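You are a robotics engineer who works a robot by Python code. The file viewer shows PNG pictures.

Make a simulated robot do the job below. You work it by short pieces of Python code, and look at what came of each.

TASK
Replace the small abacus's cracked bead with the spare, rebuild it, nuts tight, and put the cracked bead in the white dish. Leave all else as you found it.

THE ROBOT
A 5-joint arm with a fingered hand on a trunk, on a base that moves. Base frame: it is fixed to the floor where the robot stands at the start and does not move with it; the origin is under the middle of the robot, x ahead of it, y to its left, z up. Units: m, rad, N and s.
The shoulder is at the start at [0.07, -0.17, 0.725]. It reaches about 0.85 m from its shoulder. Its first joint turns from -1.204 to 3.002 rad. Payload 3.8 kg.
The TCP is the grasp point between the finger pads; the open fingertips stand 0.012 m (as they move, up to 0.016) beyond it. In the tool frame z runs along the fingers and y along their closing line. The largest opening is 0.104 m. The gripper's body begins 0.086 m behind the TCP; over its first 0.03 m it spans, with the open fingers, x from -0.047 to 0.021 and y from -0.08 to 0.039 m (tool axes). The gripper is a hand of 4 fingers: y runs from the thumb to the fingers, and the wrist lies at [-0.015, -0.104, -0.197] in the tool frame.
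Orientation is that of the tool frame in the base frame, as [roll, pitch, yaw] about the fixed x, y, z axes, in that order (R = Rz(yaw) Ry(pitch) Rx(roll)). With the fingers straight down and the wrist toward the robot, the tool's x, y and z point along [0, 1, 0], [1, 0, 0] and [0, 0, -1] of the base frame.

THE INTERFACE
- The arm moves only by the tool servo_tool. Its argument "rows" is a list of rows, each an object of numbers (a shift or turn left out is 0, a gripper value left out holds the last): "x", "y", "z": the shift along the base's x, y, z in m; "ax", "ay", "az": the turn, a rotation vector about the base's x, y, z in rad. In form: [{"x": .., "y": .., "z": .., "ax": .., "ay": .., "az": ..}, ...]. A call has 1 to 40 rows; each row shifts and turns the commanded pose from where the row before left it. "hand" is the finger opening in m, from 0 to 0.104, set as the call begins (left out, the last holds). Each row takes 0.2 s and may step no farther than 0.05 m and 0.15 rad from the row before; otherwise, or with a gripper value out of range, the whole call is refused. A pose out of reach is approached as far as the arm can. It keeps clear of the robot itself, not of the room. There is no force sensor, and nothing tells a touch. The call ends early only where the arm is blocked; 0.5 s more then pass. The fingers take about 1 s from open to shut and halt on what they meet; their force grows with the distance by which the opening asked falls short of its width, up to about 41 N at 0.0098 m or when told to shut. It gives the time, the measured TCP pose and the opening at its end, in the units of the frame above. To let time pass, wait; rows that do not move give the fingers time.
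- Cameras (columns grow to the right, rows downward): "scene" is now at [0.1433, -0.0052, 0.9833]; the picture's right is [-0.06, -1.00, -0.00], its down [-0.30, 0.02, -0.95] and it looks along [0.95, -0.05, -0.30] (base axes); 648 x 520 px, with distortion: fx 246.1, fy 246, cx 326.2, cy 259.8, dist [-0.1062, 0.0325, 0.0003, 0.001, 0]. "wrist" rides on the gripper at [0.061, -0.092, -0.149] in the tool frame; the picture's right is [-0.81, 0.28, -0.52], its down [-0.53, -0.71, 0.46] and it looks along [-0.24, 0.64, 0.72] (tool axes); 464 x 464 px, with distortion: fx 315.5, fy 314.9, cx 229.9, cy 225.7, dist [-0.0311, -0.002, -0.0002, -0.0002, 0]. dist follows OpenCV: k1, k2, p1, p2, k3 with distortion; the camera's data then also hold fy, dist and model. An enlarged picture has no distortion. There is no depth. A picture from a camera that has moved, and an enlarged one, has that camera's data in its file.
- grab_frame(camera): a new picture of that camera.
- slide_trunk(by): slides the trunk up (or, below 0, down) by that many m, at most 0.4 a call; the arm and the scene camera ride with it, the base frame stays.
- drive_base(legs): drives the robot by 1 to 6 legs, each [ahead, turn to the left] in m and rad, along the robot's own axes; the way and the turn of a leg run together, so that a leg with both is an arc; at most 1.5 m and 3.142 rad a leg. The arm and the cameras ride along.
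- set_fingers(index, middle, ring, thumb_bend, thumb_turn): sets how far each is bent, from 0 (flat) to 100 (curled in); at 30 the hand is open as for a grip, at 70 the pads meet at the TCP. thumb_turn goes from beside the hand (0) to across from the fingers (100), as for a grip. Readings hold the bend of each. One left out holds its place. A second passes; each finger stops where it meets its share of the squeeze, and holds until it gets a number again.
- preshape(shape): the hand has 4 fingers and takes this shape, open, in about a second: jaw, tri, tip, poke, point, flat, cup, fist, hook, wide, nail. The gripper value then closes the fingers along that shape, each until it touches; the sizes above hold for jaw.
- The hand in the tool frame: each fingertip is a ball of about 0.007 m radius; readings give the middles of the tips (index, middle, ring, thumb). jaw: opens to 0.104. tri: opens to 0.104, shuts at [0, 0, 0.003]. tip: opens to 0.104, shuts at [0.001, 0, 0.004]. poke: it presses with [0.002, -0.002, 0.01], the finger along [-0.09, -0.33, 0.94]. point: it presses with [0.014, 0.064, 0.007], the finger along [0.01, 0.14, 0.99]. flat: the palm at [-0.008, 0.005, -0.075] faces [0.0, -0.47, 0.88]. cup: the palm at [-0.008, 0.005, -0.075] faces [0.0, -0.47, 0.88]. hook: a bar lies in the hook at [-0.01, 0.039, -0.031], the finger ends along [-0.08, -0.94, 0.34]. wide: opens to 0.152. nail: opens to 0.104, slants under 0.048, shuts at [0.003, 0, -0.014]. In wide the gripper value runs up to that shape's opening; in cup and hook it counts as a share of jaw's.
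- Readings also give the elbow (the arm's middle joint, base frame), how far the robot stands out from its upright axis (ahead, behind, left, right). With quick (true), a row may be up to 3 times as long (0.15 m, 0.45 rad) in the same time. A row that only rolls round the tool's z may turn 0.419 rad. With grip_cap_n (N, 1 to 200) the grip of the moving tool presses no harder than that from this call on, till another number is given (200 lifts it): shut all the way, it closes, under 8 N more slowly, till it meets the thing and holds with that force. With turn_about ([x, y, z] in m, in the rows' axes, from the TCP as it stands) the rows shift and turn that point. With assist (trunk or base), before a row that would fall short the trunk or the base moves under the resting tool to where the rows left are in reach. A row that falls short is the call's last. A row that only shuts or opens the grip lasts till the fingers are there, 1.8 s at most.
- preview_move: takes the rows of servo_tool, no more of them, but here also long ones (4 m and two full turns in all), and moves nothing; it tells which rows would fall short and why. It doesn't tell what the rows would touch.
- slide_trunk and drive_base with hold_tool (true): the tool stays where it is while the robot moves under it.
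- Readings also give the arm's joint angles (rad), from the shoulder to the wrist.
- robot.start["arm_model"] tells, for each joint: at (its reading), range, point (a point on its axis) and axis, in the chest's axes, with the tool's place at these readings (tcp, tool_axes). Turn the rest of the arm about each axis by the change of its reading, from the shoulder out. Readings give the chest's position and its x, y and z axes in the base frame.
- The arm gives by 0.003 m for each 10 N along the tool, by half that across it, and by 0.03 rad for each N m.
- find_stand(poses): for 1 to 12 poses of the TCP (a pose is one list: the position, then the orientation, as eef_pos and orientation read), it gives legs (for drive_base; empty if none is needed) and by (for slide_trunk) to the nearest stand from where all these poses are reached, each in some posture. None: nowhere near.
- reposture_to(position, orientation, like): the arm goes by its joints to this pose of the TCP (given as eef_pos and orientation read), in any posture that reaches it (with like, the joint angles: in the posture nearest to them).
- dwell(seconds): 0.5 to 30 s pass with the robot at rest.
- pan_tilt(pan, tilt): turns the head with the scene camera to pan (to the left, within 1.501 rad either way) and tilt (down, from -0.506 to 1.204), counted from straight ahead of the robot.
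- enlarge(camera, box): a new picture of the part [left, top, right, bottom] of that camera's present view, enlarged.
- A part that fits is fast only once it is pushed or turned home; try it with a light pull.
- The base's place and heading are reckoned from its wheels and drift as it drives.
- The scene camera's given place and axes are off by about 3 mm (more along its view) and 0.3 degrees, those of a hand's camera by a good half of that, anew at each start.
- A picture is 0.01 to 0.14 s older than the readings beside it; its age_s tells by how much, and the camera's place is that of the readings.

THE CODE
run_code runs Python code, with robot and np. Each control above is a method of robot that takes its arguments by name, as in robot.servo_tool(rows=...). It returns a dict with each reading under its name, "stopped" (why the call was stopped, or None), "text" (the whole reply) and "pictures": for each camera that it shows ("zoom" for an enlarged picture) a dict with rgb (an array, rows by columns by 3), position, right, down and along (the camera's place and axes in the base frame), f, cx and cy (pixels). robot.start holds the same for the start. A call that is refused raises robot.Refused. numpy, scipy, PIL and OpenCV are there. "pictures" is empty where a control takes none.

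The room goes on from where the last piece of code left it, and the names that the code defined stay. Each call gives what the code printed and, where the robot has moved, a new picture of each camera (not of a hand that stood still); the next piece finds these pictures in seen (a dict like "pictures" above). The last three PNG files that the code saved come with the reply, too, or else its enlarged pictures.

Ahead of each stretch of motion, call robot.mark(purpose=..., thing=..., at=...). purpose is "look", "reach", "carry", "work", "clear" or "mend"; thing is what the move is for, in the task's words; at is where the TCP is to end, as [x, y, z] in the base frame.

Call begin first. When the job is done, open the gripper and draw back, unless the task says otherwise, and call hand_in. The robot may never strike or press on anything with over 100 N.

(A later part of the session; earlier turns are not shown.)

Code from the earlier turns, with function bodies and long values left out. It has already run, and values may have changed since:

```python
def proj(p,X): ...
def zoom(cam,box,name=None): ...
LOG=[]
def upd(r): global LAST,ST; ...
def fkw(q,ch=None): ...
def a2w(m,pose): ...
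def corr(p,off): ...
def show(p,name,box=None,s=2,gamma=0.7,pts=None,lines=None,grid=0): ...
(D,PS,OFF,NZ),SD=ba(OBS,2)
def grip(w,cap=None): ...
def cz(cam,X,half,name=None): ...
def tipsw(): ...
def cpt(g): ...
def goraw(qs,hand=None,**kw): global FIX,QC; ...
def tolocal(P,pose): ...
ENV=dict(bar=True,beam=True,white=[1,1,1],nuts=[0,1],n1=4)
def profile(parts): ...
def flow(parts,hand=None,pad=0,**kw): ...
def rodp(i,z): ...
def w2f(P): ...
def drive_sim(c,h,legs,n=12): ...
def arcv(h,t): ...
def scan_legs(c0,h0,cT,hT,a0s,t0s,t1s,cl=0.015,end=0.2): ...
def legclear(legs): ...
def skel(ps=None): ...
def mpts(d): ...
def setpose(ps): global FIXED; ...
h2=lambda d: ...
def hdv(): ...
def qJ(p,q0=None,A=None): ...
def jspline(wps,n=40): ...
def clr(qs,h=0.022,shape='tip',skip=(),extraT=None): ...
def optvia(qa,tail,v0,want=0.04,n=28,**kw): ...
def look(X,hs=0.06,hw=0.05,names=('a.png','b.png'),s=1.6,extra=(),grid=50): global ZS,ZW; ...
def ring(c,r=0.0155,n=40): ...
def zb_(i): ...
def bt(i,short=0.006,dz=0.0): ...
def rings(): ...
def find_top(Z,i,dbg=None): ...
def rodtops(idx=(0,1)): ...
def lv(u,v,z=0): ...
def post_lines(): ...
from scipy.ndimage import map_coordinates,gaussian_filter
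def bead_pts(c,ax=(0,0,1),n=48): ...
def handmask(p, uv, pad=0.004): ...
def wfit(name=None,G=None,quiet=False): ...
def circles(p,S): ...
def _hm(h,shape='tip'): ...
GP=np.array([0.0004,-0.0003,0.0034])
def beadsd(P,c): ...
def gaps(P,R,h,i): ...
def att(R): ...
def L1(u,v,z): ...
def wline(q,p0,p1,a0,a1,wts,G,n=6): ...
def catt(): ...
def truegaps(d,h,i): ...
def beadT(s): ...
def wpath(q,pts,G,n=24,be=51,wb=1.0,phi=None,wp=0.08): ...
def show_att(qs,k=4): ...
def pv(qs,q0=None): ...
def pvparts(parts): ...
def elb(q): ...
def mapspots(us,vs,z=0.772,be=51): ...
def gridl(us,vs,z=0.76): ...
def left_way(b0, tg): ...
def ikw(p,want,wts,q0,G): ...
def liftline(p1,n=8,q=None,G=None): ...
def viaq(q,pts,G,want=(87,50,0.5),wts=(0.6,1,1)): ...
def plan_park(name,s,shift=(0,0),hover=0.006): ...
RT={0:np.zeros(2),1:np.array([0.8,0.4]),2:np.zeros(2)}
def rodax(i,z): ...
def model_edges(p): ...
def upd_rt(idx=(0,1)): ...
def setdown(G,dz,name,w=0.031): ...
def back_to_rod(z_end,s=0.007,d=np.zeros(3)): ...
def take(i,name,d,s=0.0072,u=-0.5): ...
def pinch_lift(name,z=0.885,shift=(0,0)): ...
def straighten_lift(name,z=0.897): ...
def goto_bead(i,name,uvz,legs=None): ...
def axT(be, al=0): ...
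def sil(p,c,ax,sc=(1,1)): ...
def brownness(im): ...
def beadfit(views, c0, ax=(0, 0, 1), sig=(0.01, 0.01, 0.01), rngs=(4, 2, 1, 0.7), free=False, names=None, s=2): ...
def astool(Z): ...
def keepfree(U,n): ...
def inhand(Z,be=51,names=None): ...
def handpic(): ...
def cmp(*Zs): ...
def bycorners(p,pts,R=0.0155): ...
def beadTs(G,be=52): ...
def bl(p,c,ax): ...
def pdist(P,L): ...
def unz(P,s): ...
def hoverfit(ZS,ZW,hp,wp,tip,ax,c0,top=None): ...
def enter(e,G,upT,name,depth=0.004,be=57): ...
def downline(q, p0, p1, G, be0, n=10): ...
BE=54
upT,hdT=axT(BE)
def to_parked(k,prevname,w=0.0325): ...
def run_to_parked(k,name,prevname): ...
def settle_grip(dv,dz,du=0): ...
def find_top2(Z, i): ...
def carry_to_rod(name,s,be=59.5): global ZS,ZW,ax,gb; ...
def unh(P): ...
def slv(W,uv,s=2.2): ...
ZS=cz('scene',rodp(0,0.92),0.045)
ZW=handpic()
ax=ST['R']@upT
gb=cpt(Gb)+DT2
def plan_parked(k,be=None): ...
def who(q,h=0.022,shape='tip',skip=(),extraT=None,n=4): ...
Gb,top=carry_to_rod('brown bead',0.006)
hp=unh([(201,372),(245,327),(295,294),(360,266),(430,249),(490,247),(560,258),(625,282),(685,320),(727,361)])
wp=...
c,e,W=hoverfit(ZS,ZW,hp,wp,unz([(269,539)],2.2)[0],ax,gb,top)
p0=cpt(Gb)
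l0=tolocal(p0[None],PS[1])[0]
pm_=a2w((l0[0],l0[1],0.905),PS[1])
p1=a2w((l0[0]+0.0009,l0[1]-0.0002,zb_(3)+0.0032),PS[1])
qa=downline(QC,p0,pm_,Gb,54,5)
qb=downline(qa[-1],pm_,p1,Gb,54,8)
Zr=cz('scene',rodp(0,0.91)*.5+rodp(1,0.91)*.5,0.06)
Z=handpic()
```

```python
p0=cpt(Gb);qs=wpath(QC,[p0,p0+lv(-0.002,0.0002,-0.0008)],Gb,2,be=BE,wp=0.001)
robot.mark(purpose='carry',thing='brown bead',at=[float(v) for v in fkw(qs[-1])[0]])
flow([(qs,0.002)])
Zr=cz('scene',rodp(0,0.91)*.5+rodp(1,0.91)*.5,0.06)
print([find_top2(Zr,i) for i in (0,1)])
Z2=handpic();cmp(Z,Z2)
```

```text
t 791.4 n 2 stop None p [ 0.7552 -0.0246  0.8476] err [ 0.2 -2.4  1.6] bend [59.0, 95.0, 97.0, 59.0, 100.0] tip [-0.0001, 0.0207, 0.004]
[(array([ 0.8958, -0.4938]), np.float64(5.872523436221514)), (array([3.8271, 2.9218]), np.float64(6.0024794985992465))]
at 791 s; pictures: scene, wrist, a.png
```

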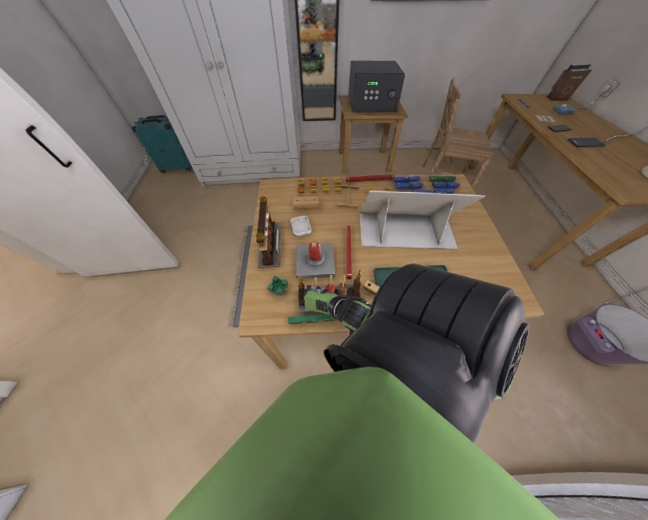

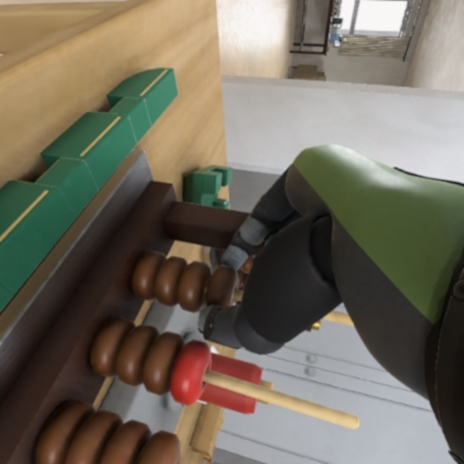

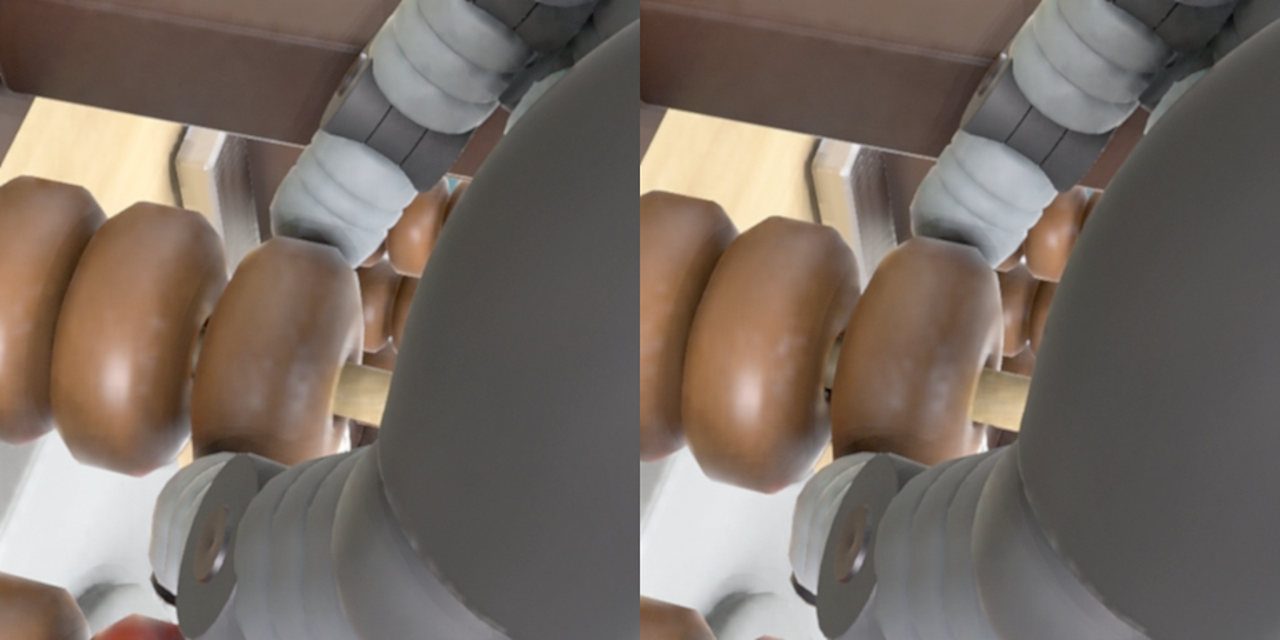

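```python
print(GP,hdT,upT)
RT[1]=np.array([3.83,2.95]);RT[0]=np.array([0.3,0.])
ENV['n1']=4
p0=cpt(GP);p1=p0+lv(0,-0.0045,0.003);p2=np.r_[(p0+lv(0,-0.006))[:2],0.937]
qa=wline(QC,p0,p1,catt(),catt(),(0.25,1,1),GP,2)
qb=wline(qa[-1],p1,p2,att(fkw(qa[-1])[1]),(89,52,0),(0.25,1,1),GP,10)
tg=a2w((0.0038+0.0010,0.003+0.0015,0.916),PS[1])
V=viaq(qb[-1],[a2w((-0.02,0.0,0.942),PS[1]),tg+lv(-0.002,0,0.021),tg+[0,0,0.010],tg],GP,(89,52,0),(0.25,1,1));q2=jspline([qb[-1]]+V,20)
show_att(qb+q2,5);print((clr(qb,0.023)*1000).round(0));print((clr(q2,0.016)*1000).round(0),min(elb(q) for q in q2));print(who(q2[-1],0.016,n=6))
pe=tg+lv(-0.0055,-0.0045);qe=wline(q2[-1],tg,pe,att(fkw(q2[-1])[1]),att(fkw(q2[-1])[1]),(0.25,1,1),GP,2);print(who(qe[-1],0.010,n=6),who(qe[-1],0.015,n=6))
```

```text
[ 0.0004 -0.0003  0.0034] [-0.5878  0.      0.809 ] [-0.809   0.     -0.5878]
[[89.0, 54.0, -0.0], [90.0, 53.0, 0.0], [92.0, 52.0, 0.0], [98.0, 51.0, 1.0], [108.0, 51.0, 1.0], [105.0, 51.0, 1.0], [101.0, 51.0, 0.0]] margin 0.36
[ 5.  6.  7. 12. 13. 13. 14. 14. 16. 16.]
[12. 10. 10. 10. 11. 12. 13. 12. 12. 12. 13. 10.  9.  7.  4.  2.  1.  1.  1.  1.] 0.17476610041869545
[(1.5, 'index', 'rod2'), (4.7, 'thumb', 'rod3'), (11.3, 'thumb', 'rod2'), (14.2, 'curl', 'rod2'), (20.7, 'index', 'rod1'), (33.3, 'curl', 'rod3')]
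[(-1.2, 'thumb', 'rod2'), (1.0, 'index', 'rod2'), (16.3, 'thumb', 'rod3'), (18.3, 'curl', 'rod2'), (21.3, 'index', 'rod1'), (31.2, 'curl', 'rod1')] [(3.8, 'thumb', 'rod2'), (6.0, 'index', 'rod2'), (12.4, 'thumb', 'rod3'), (17.9, 'index', 'rod1'), (18.3, 'curl', 'rod2'), (31.2, 'curl', 'rod1')]
at 791 s; pictures: none, as the robot has not moved
```

```python
for z,be in ((0.916,54),(0.916,58),(0.910,54),(0.910,58),(0.910,62)):
    tg=a2w((0.0048,0.0045,z),PS[1]);q=ikw(tg,(90,be,0),(0.05,1,1),q2[-1],GP);print(z,be,att(fkw(q)[1]).round(1),who(q,0.015,skip=('rod2',)),round(elb(q),3))
```

```text
0.916 54 [104.3  54.    0. ] [(3.9, 'thumb', 'rod3'), (23.3, 'index', 'rod1'), (31.5, 'curl', 'rod3'), (36.2, 'curl', 'rod1')] 0.23
0.916 58 [107.8  58.    0. ] [(2.3, 'thumb', 'rod3'), (24.6, 'index', 'rod1'), (29.6, 'curl', 'rod3'), (35.5, 'thumb', 'postR')] 0.227
0.91 54 [102.3  54.    0. ] [(3.2, 'thumb', 'rod3'), (22.4, 'index', 'rod1'), (29.2, 'curl', 'rod3'), (33.3, 'curl', 'rod1')] 0.22
0.91 58 [105.8  58.    0. ] [(1.6, 'thumb', 'rod3'), (24.0, 'index', 'rod1'), (27.5, 'curl', 'rod3'), (35.3, 'curl', 'rod1')] 0.218
0.91 62 [108.4  62.    0. ] [(0.6, 'thumb', 'rod3'), (24.9, 'index', 'rod1'), (26.2, 'curl', 'rod3'), (35.3, 'thumb', 'postR')] 0.213
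at 791 s; pictures: none, as the robot has not moved
```

```python
for z,be in ((0.916,50),(0.916,46),(0.916,42),(0.916,38)):
    tg=a2w((0.0048,0.0045,z),PS[1]);q=ikw(tg,(90,be,0),(0.05,1,1),q2[-1],GP);print(z,be,att(fkw(q)[1]).round(1),who(q,0.015,skip=('rod2',)),round(elb(q),3),np.round(q,2))
tg=a2w((0.0048,0.0045,0.915),PS[1])
V=viaq(qb[-1],[a2w((-0.022,0.0,0.942),PS[1])],GP,(89,49,0),(0.25,1,1))+[]
for p in (tg+lv(-0.003,0,0.023),tg+[0,0,0.012],tg): V.append(ikw(p,(89,45,0),(0.1,1,1),V[-1],GP))
q2=jspline([qb[-1]]+V,20)
show_att(qb+q2,5);print((clr(q2,0.015,skip=('rod2',))*1000).round(0),(clr(q2,0.015)*1000).round(0),min(elb(q) for q in q2))
```

```text
0.916 50 [99.5 50.   0. ] [(5.7, 'thumb', 'rod3'), (20.9, 'index', 'rod1'), (33.6, 'curl', 'rod3'), (34.1, 'curl', 'rod1')] 0.23 [-0.73  0.85  1.95 -0.11 -0.39]
0.916 46 [93. 46.  0.] [(7.7, 'thumb', 'rod3'), (17.6, 'index', 'rod1'), (32.1, 'curl', 'rod1'), (35.9, 'curl', 'rod3')] 0.226 [-0.71  0.83  2.   -0.26 -0.31]
0.916 42 [85. 42. -0.] [(9.8, 'thumb', 'rod3'), (13.8, 'index', 'rod1'), (30.4, 'curl', 'rod1'), (38.1, 'curl', 'rod3')] 0.217 [-0.68  0.79  2.05 -0.42 -0.22]
0.916 38 [76.4 38.1 -0. ] [(10.9, 'index', 'rod1'), (12.2, 'thumb', 'rod3'), (29.7, 'curl', 'rod1'), (39.9, 'curl', 'rod3')] 0.205 [-0.63  0.74  2.09 -0.58 -0.14]
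[[89.0, 54.0, -0.0], [90.0, 53.0, 0.0], [91.0, 51.0, 0.0], [93.0, 48.0, 0.0], [99.0, 45.0, 0.0], [95.0, 45.0, 0.0], [91.0, 45.0, 0.0]] margin 0.38
[11.  9.  9. 10. 11. 12. 14. 16. 19. 21. 24. 23. 21. 18. 15. 13. 11.  9.  8.  8.] [11.  9.  9. 10. 11. 12. 13. 13. 13. 13. 13. 12.  9.  7.  4.  2.  1.  1.  1.  1.] 0.1721035653502737
at 791 s; pictures: none, as the robot has not moved
```

```python
robot.mark(purpose='clear',thing='brown bead',at=[float(v) for v in fkw(qb[-1])[0]]);grip(0.0325,1.5)
rows=profile([(qa,0.004),(qb,0.016),(q2[:13],0.014),(q2[13:],0.007)]);n=next(i for i,q in enumerate(rows) if fkw(q)[0][2]>0.925)+1
goraw(rows[:n])
Zr=cz('scene',rodp(0,0.91)*.5+rodp(1,0.91)*.5,0.06)
robot.mark(purpose='reach',thing='middle rod',at=[float(v) for v in fkw(q2[-1])[0]])
goraw(rows[n:],hand=0.017)
ZS=cz('scene',rodp(1,0.91),0.06);ZW=handpic();T=tipsw()
rod2=np.array([rodp(1,0.85)+lv(0.0018,0.0014),rodp(1,0.923)+lv(0.0038,0.003)])
show(ZS,'a.png',None,1.6,lines=[proj(ZS,rod2)],pts=proj(ZS,np.array([T[0],T[3]])),grid=50);show(ZW,'b.png',None,2,lines=[proj(ZW,rod2)],pts=proj(ZW,np.array([T[0],T[3]])),grid=50)
print(tolocal(np.array([T[0],T[3]]),PS[1]),find_top2(ZS,0))
```

```text
t 792.5 grip 0.0325 stop None p [ 0.7551 -0.0249  0.8475] op 0.0308 bend [57.0, 94.0, 96.0, 58.0, 100.0] tips [0.0001, 0.0225, 0.004] [0.0006, -0.0242, 0.0022]
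t 794.3 n 7 stop None p [ 0.749  -0.0223  0.9329] err [-0.3 -0.7  0.7] bend [57.0, 93.0, 95.0, 57.0, 100.0] tip [0.0001, 0.0225, 0.004]
t 797.1 n 12 stop None p [ 0.7564 -0.0751  0.9167] err [-1.5 -1.7 -1. ] bend [64.0, 93.0, 95.0, 63.0, 100.0] tip [0.001, 0.0155, 0.003]
[[-0.0091  0.0023  0.9138]
 [ 0.0232  0.0027  0.9149]] (array([0.3359, 0.3248]), np.float64(5.988440249283296))
at 797 s; pictures: scene, wrist, a.png, b.png
```

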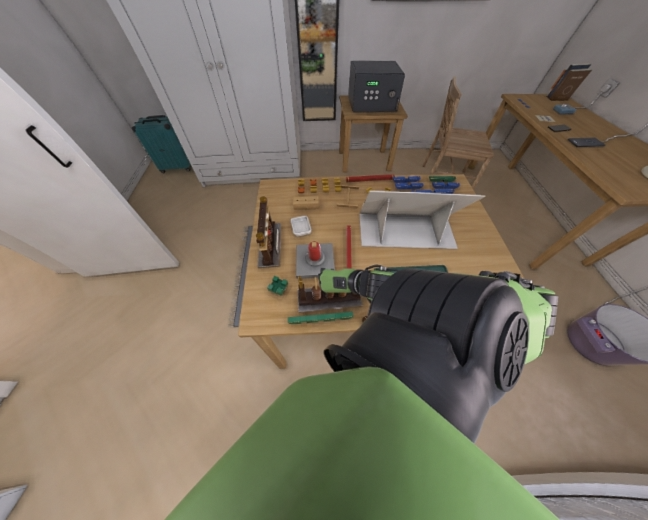

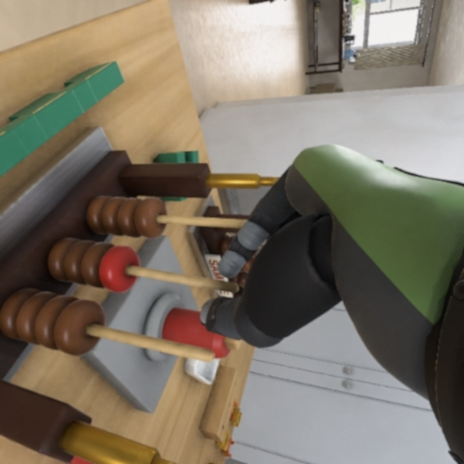

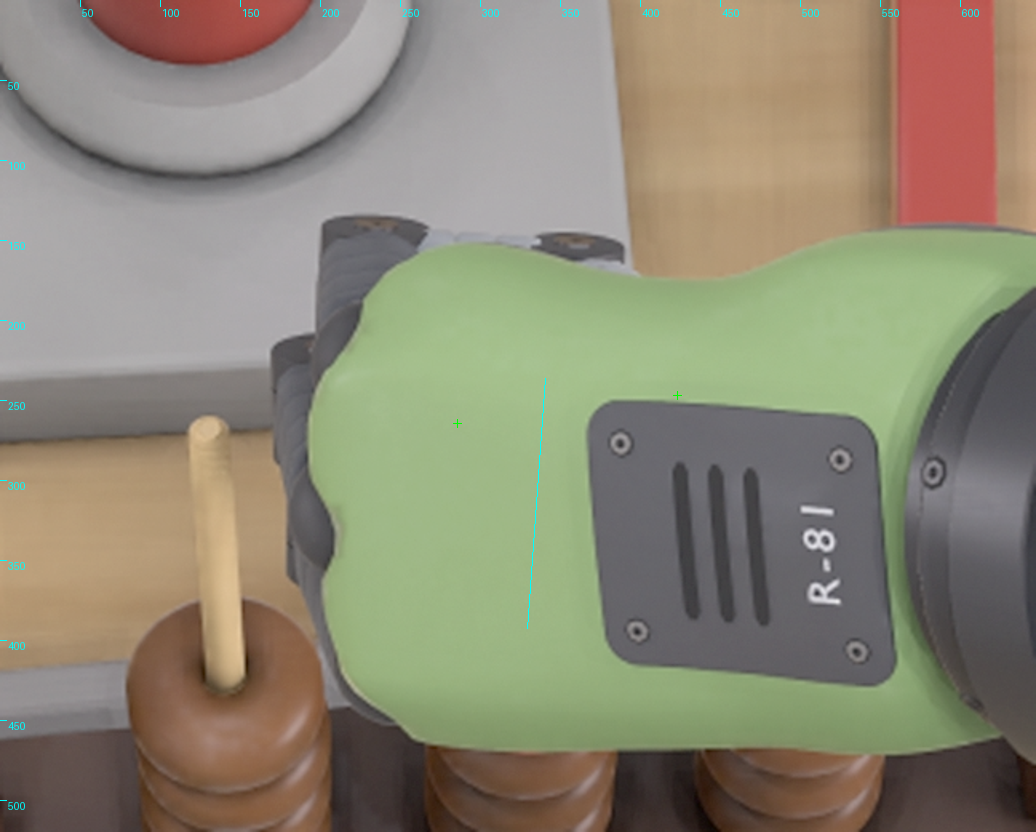

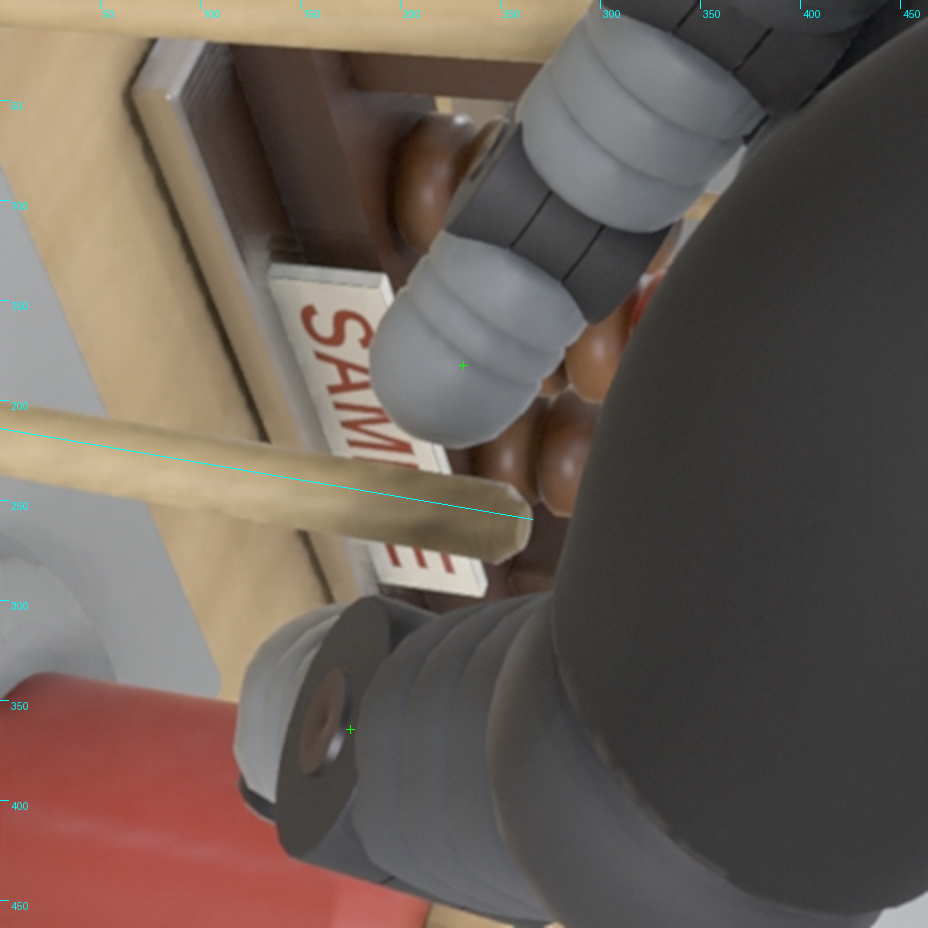

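```python
def nudge(du,dv,dz=0,G=None,sp=0.003):
    G=GP if G is None else G
    p0=cpt(G);a=catt();qs=wline(QC,p0,p0+lv(du,dv,dz),a,a,(0.02,1,1),G,2);flow([(qs,sp)])
nudge(-0.003,0.002,0.0005)
grip(0.004,1.5)
def rodpic():
    global ZW
    ZW=handpic();T=tipsw()
    rod2=np.array([rodp(1,0.85)+lv(0.0018,0.0014),rodp(1,0.923)+lv(0.0038,0.003)]);nom=np.array([rodp(1,0.85),rodp(1,0.923)])
    show(ZW,'b.png',None,2,lines=[proj(ZW,rod2),proj(ZW,nom)],pts=proj(ZW,np.array([T[0],T[3]])),grid=50)
    print(tolocal(np.array([T[0],T[3]]),PS[1]))
rodpic()
```

```text
t 798.0 n 3 stop None p [ 0.761  -0.0714  0.9179] err [ 0.7 -0.7 -0.3] bend [64.0, 93.0, 95.0, 63.0, 100.0] tip [0.001, 0.0155, 0.003]
t 799.3 grip 0.004 stop None p [ 0.7609 -0.0715  0.9179] op 0.0028 bend [67.0, 93.0, 95.0, 69.0, 100.0] tips [0.0013, 0.0089, 0.0036] [-0.0006, -0.0102, 0.0024]
[[-0.0066  0.0068  0.9144]
 [ 0.0125  0.0071  0.9167]]
at 799 s; pictures: scene, wrist, b.png
```

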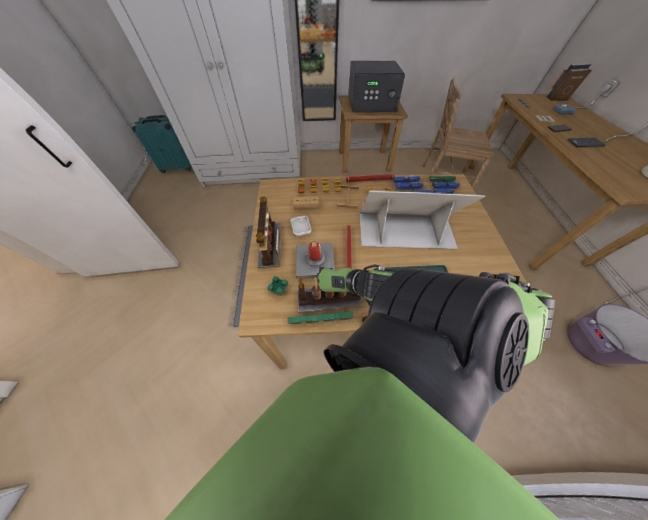

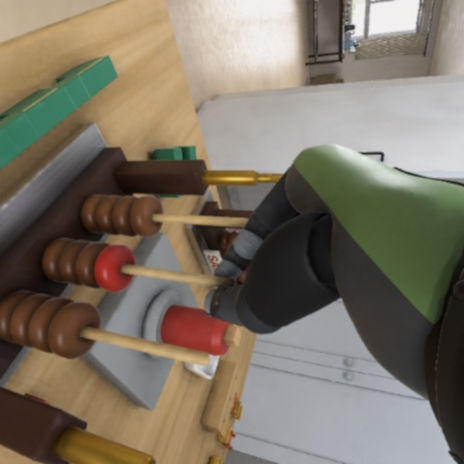

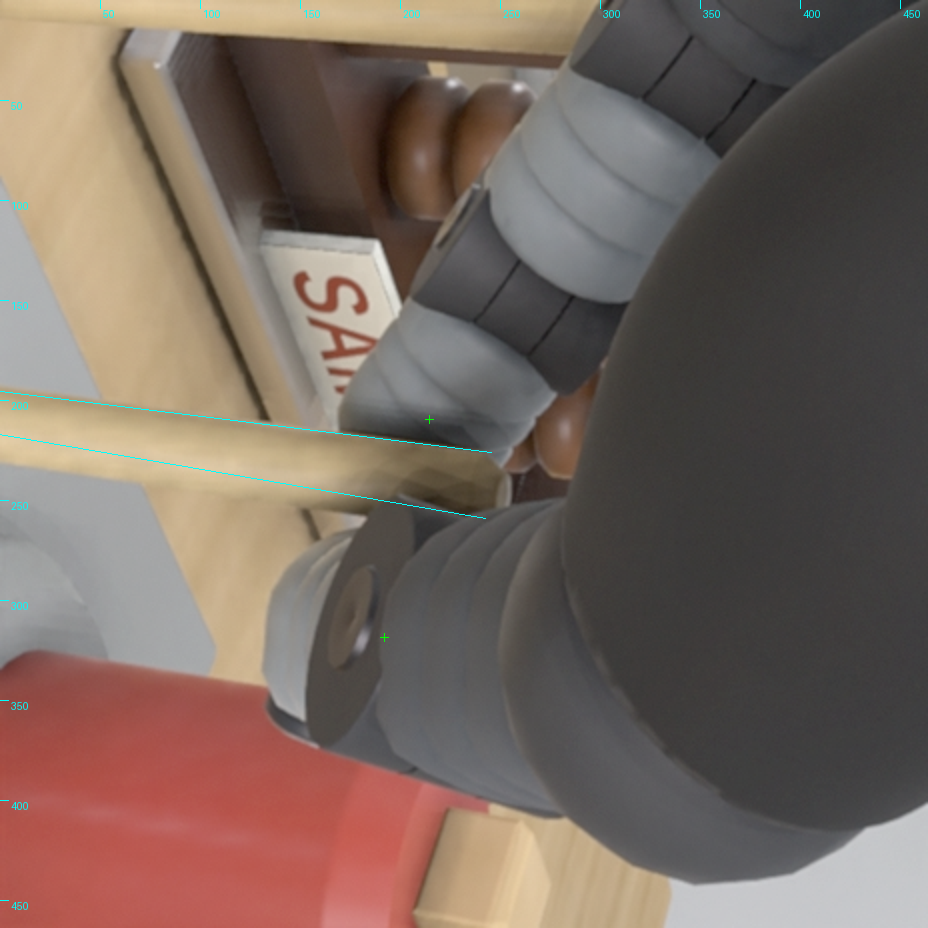

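```python
def rods3(nm='a.png'):
    Z=corr(zoom('wrist',(70,190,260,380)),OFF['w'])
    L=[proj(Z,np.array([rodp(i,0.85),rodp(i,0.923)])) for i in range(3)]
    show(Z,nm,None,2.4,lines=L,grid=50)
    im=Z['rgb'].astype(float);out=[]
    for i in range(3):
        o=[]
        for z in (0.865,0.885,0.903):
            X=rodp(i,z);c=proj(Z,X);t=proj(Z,X+[0,0,0.001])-c;t/=np.linalg.norm(t);n=np.array([-t[1],t[0]]);pm=Z['f']/((X-Z['position'])@Z['along'])/1000
            s=np.arange(-12,12,0.1);Q=c+s[:,None]*pm*n;I=np.stack([map_coordinates(im[...,k],[Q[:,1],Q[:,0]],order=1,mode='nearest') for k in range(3)],1)
            g=gaussian_filter(np.linalg.norm(np.gradient(gaussian_filter(I,(2,0)),axis=0),axis=1),1.5);w=60
            sc=np.array([max(np.sqrt(g[k]*g[k+ww]) for ww in range(57,64)) for k in range(len(s)-64)]);k=sc.argmax();ww=57+np.argmax([g[k]*g[k+ww] for ww in range(57,64)]);o.append(round(float(s[k]+ww*0.05),1))
        out.append(o)
    dr=rodp(1,0.9)-Z['position'];dr=np.array([dr@lv(1,0),dr@lv(0,1)]);dr/=np.linalg.norm(dr);print('offsets across the view',out,'direction',np.round([dr[1],-dr[0]],2));return Z
Z=rods3()
```

```text
offsets across the view [[1.3, 0.9, 0.9], [2.3, 2.6, -0.5], [1.2, 1.1, 1.0]] direction [0.84 0.54]
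at 799 s; pictures: a.png
```

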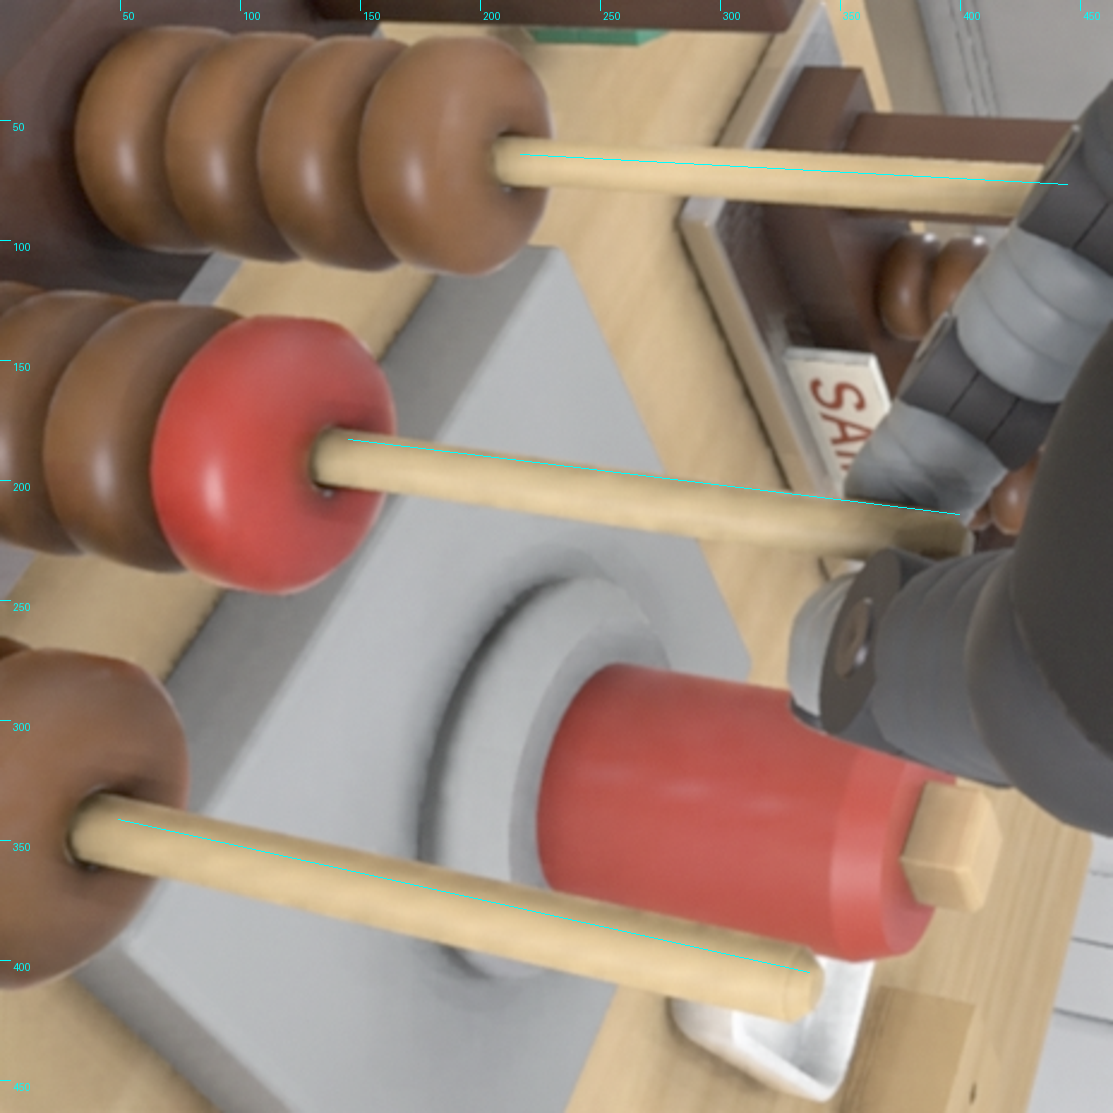

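```python
robot.mark(purpose='mend',thing='middle rod',at=[float(v) for v in fkw(QC)[0]+lv(-0.0032,-0.0026)])
nudge(-0.0032,-0.0026,0,sp=0.002);T=tipsw();print(tolocal(np.array([T[0],T[3]]),PS[1]))
Z=rods3()
```

```text
t 800.3 n 3 stop None p [ 0.7571 -0.0691  0.9171] err [-1.1 -2.  -1.1] bend [67.0, 93.0, 95.0, 69.0, 100.0] tip [0.0013, 0.0089, 0.0036]
[[-0.0085  0.0028  0.9136]
 [ 0.0106  0.0028  0.9159]]
offsets across the view [[1.6, 1.1, 1.2], [-0.4, -0.8, -4.0], [1.5, 1.3, 1.4]] direction [0.87 0.5 ]
at 800 s; pictures: scene, wrist, a.png
```

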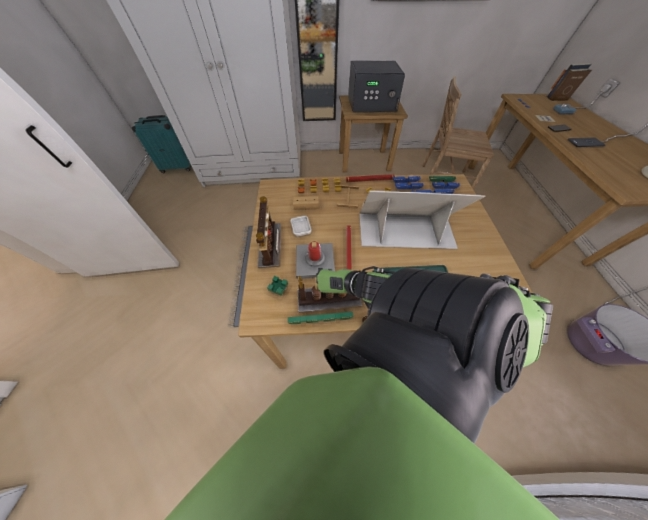

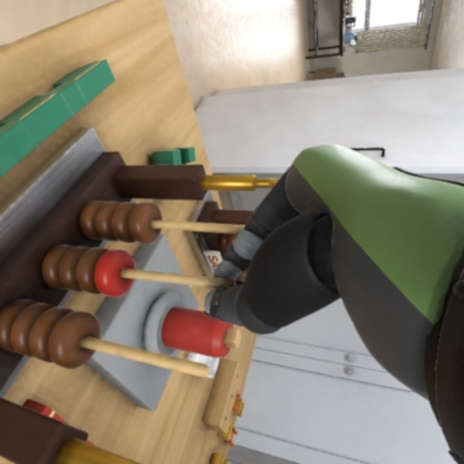

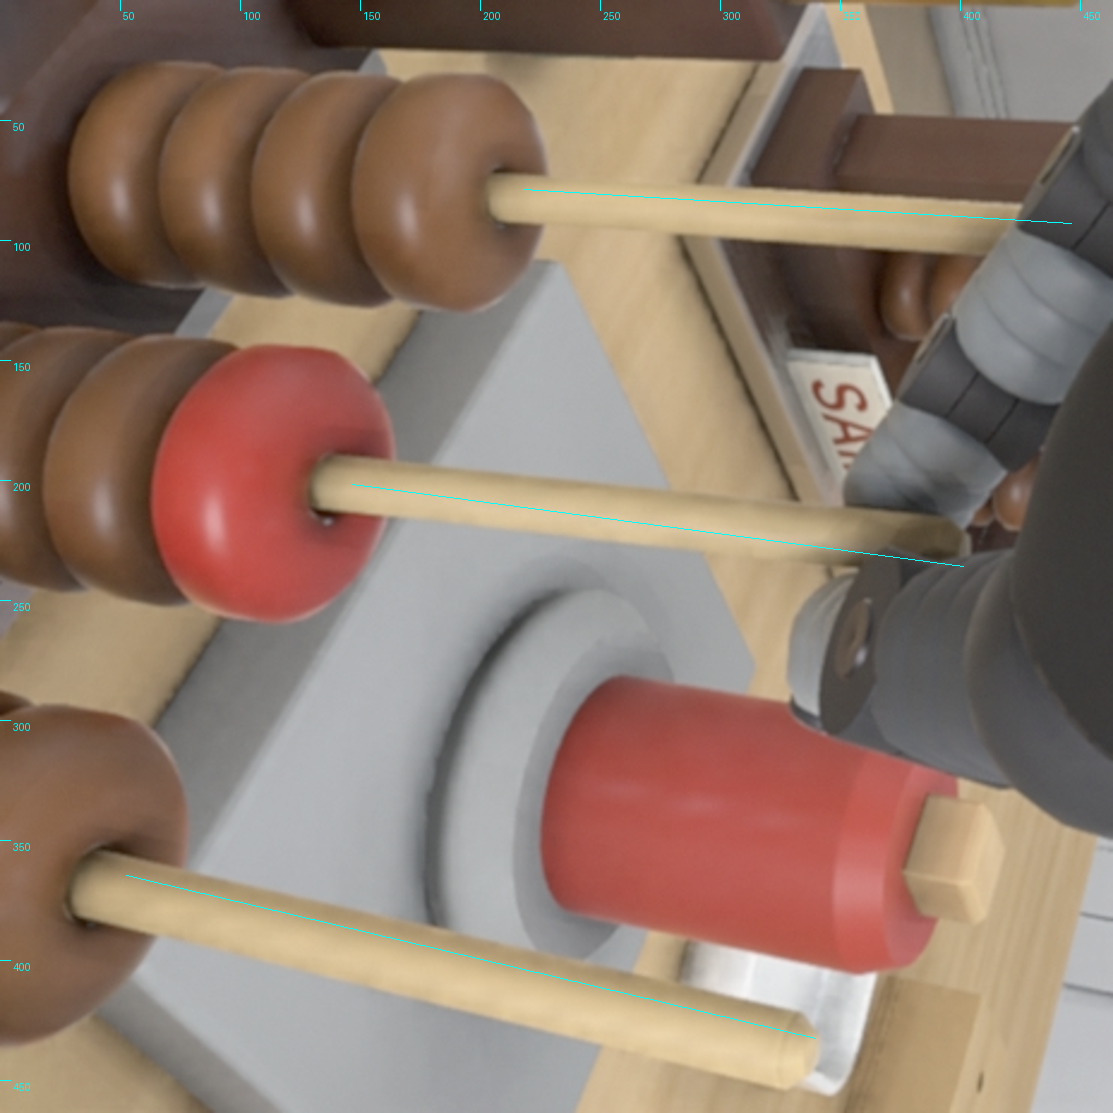

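```python
nudge(0.0016,0.0008,0,sp=0.002);T=tipsw();print(tolocal(np.array([T[0],T[3]]),PS[1]))
Z=rods3()
```

```text
t 800.9 n 2 stop None p [ 0.7595 -0.0708  0.9179] err [ 0.7 -2.  -0.3] bend [67.0, 93.0, 95.0, 69.0, 100.0] tip [0.0013, 0.0089, 0.0036]
[[-0.0071  0.0054  0.9144]
 [ 0.012   0.0055  0.9167]]
offsets across the view [[1.7, 1.4, 1.4], [0.5, 0.4, -4.6], [0.8, 0.7, 0.7]] direction [0.86 0.51]
at 801 s; pictures: scene, wrist, a.png
```

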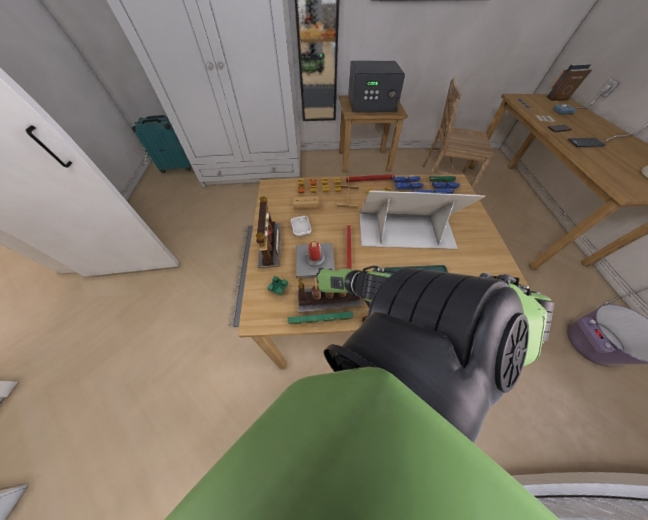

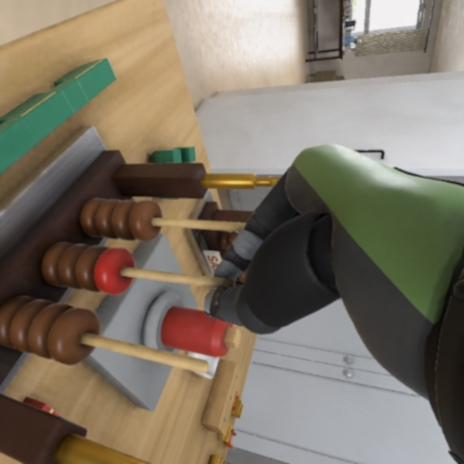

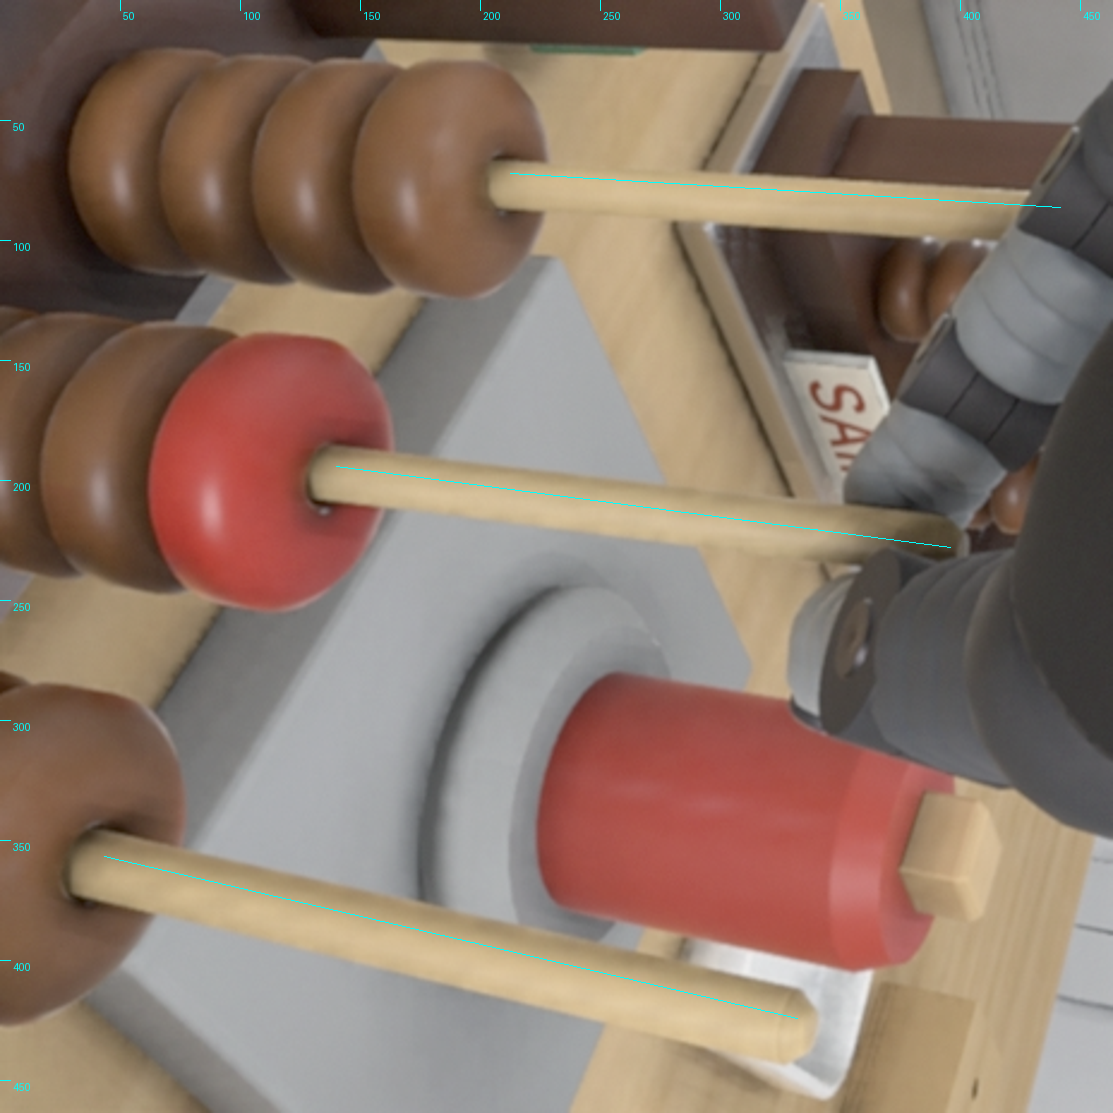

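```python
robot.mark(purpose='clear',thing='middle rod',at=[float(v) for v in fkw(QC)[0]])
grip(0.018,1.5)
Z=rods3()
```

```text
t 801.7 grip 0.018 stop None p [ 0.7593 -0.0707  0.9178] op 0.0151 bend [63.0, 93.0, 95.0, 64.0, 100.0] tips [-0.0009, 0.0147, 0.0038] [0.0007, -0.0169, 0.0028]
offsets across the view [[1.7, 1.2, 1.3], [1.1, 1.1, -3.3], [0.7, 0.5, 0.6]] direction [0.86 0.51]
at 802 s; pictures: scene, wrist, a.png
```

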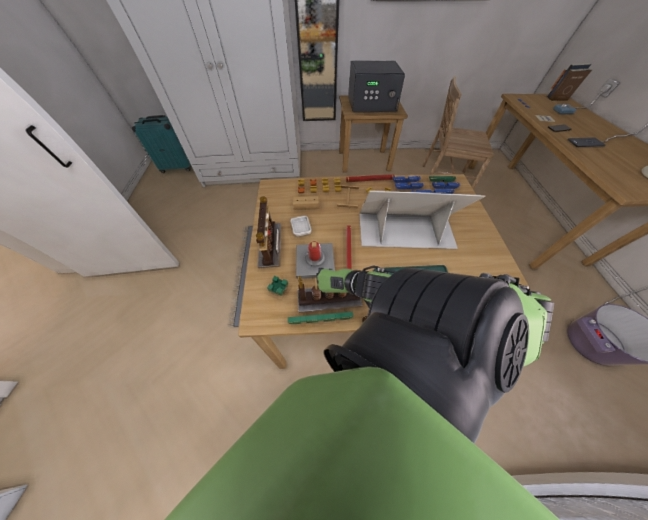

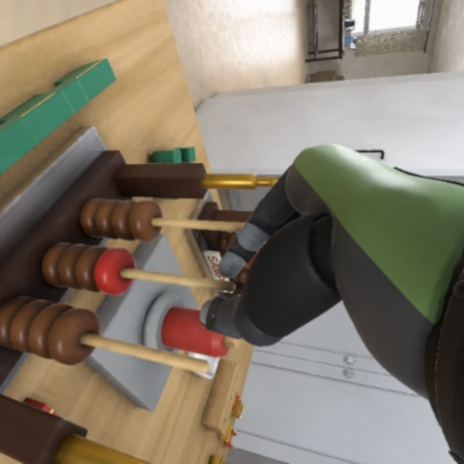

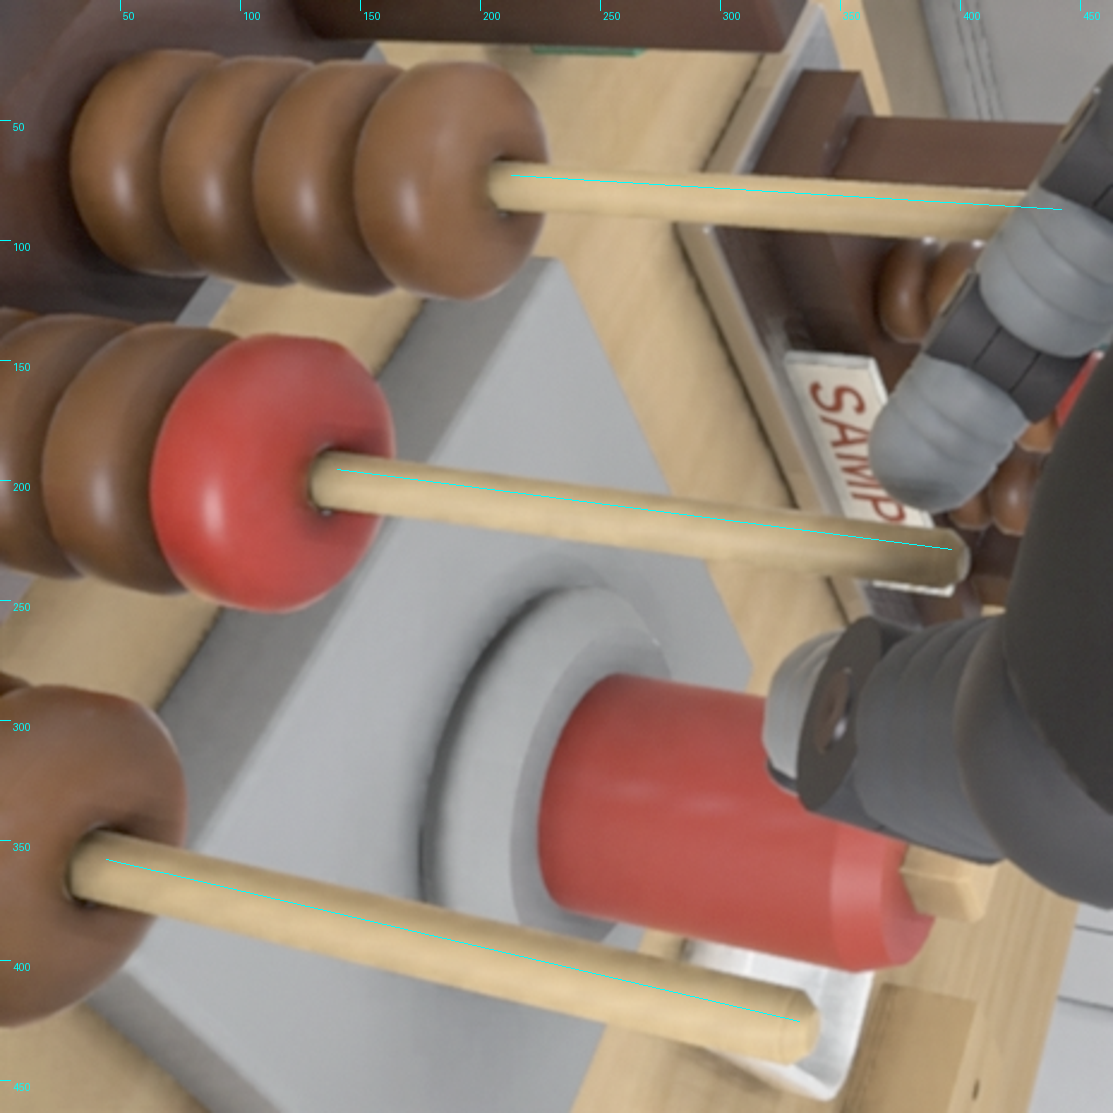

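```python
prev=None
for L in LOG:
    key=np.r_[L['c'],np.arctan2(L['Rc'][1,0],L['Rc'][0,0])]
    if prev is None or np.abs(key-prev).max()>0.006: print(L['t'],key.round(4),L['p'],L['shape']);prev=key
for L in LOG:
    if L['shape']=='tri' and L['t']<520: print(L['t'],L['p'],round(np.degrees(np.arctan2(L['R'][1,1],L['R'][0,1])),1),L['op'],L['bend'])
print(len(LOG))
```

```text
12.4 [ 0.1476  0.2125  1.0241 -0.188 ] [0.7422 0.145  1.2434] jaw
13.9 [ 0.1481  0.2136  1.1039 -0.1869] [0.7438 0.1448 1.323 ] jaw
597.3 [ 0.0788 -0.0757  1.104   1.3342] [0.6027 0.4571 0.9921] tri
606.3 [ 0.0798 -0.0754  1.329   1.3343] [0.6042 0.4577 1.2176] tri
617.9 [0.2696 0.0283 1.3291 0.5715] [1.0162 0.0526 1.2166] tri
718.7 [0.2703 0.0278 1.3881 0.5714] [ 0.6562 -0.439   0.8319] tip
486.2 [ 0.7599 -0.0662  0.9769] -8.5 0.0967 [32.0, 33.0, 95.0, 34.0, 98.0]
501.0 [ 0.7585 -0.0664  0.9258] -8.7 0.046 [52.0, 53.0, 95.0, 53.0, 100.0]
502.3 [ 0.76   -0.0654  0.9266] -8.7 0.0199 [63.0, 63.0, 95.0, 60.0, 100.0]
503.2 [ 0.758  -0.066   0.9297] -8.6 0.0172 [62.0, 64.0, 100.0, 61.0, 100.0]
504.0 [ 0.7602 -0.0653  0.9373] -8.8 0.0172 [63.0, 64.0, 100.0, 61.0, 100.0]
505.8 [ 0.7583 -0.0665  0.9699] -8.5 0.0173 [63.0, 64.0, 100.0, 61.0, 100.0]
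509.4 [ 0.6889 -0.2834  0.7967] -53.7 0.0173 [63.0, 64.0, 100.0, 61.0, 100.0]
510.3 [ 0.6883 -0.2847  0.7863] -53.7 0.0173 [63.0, 64.0, 100.0, 61.0, 100.0]
511.4 [ 0.6881 -0.284   0.7833] -53.4 0.0174 [63.0, 64.0, 100.0, 61.0, 100.0]
513.0 [ 0.688  -0.2843  0.783 ] -53.3 0.0501 [51.0, 51.0, 95.0, 51.0, 100.0]
517.3 [ 0.7533 -0.1108  0.8948] -19.6 0.0504 [51.0, 51.0, 95.0, 51.0, 100.0]
518.8 [ 0.7533 -0.1109  0.8951] -19.6 0.0248 [63.0, 59.0, 95.0, 59.0, 100.0]
305
at 802 s; pictures: none, as the robot has not moved
```

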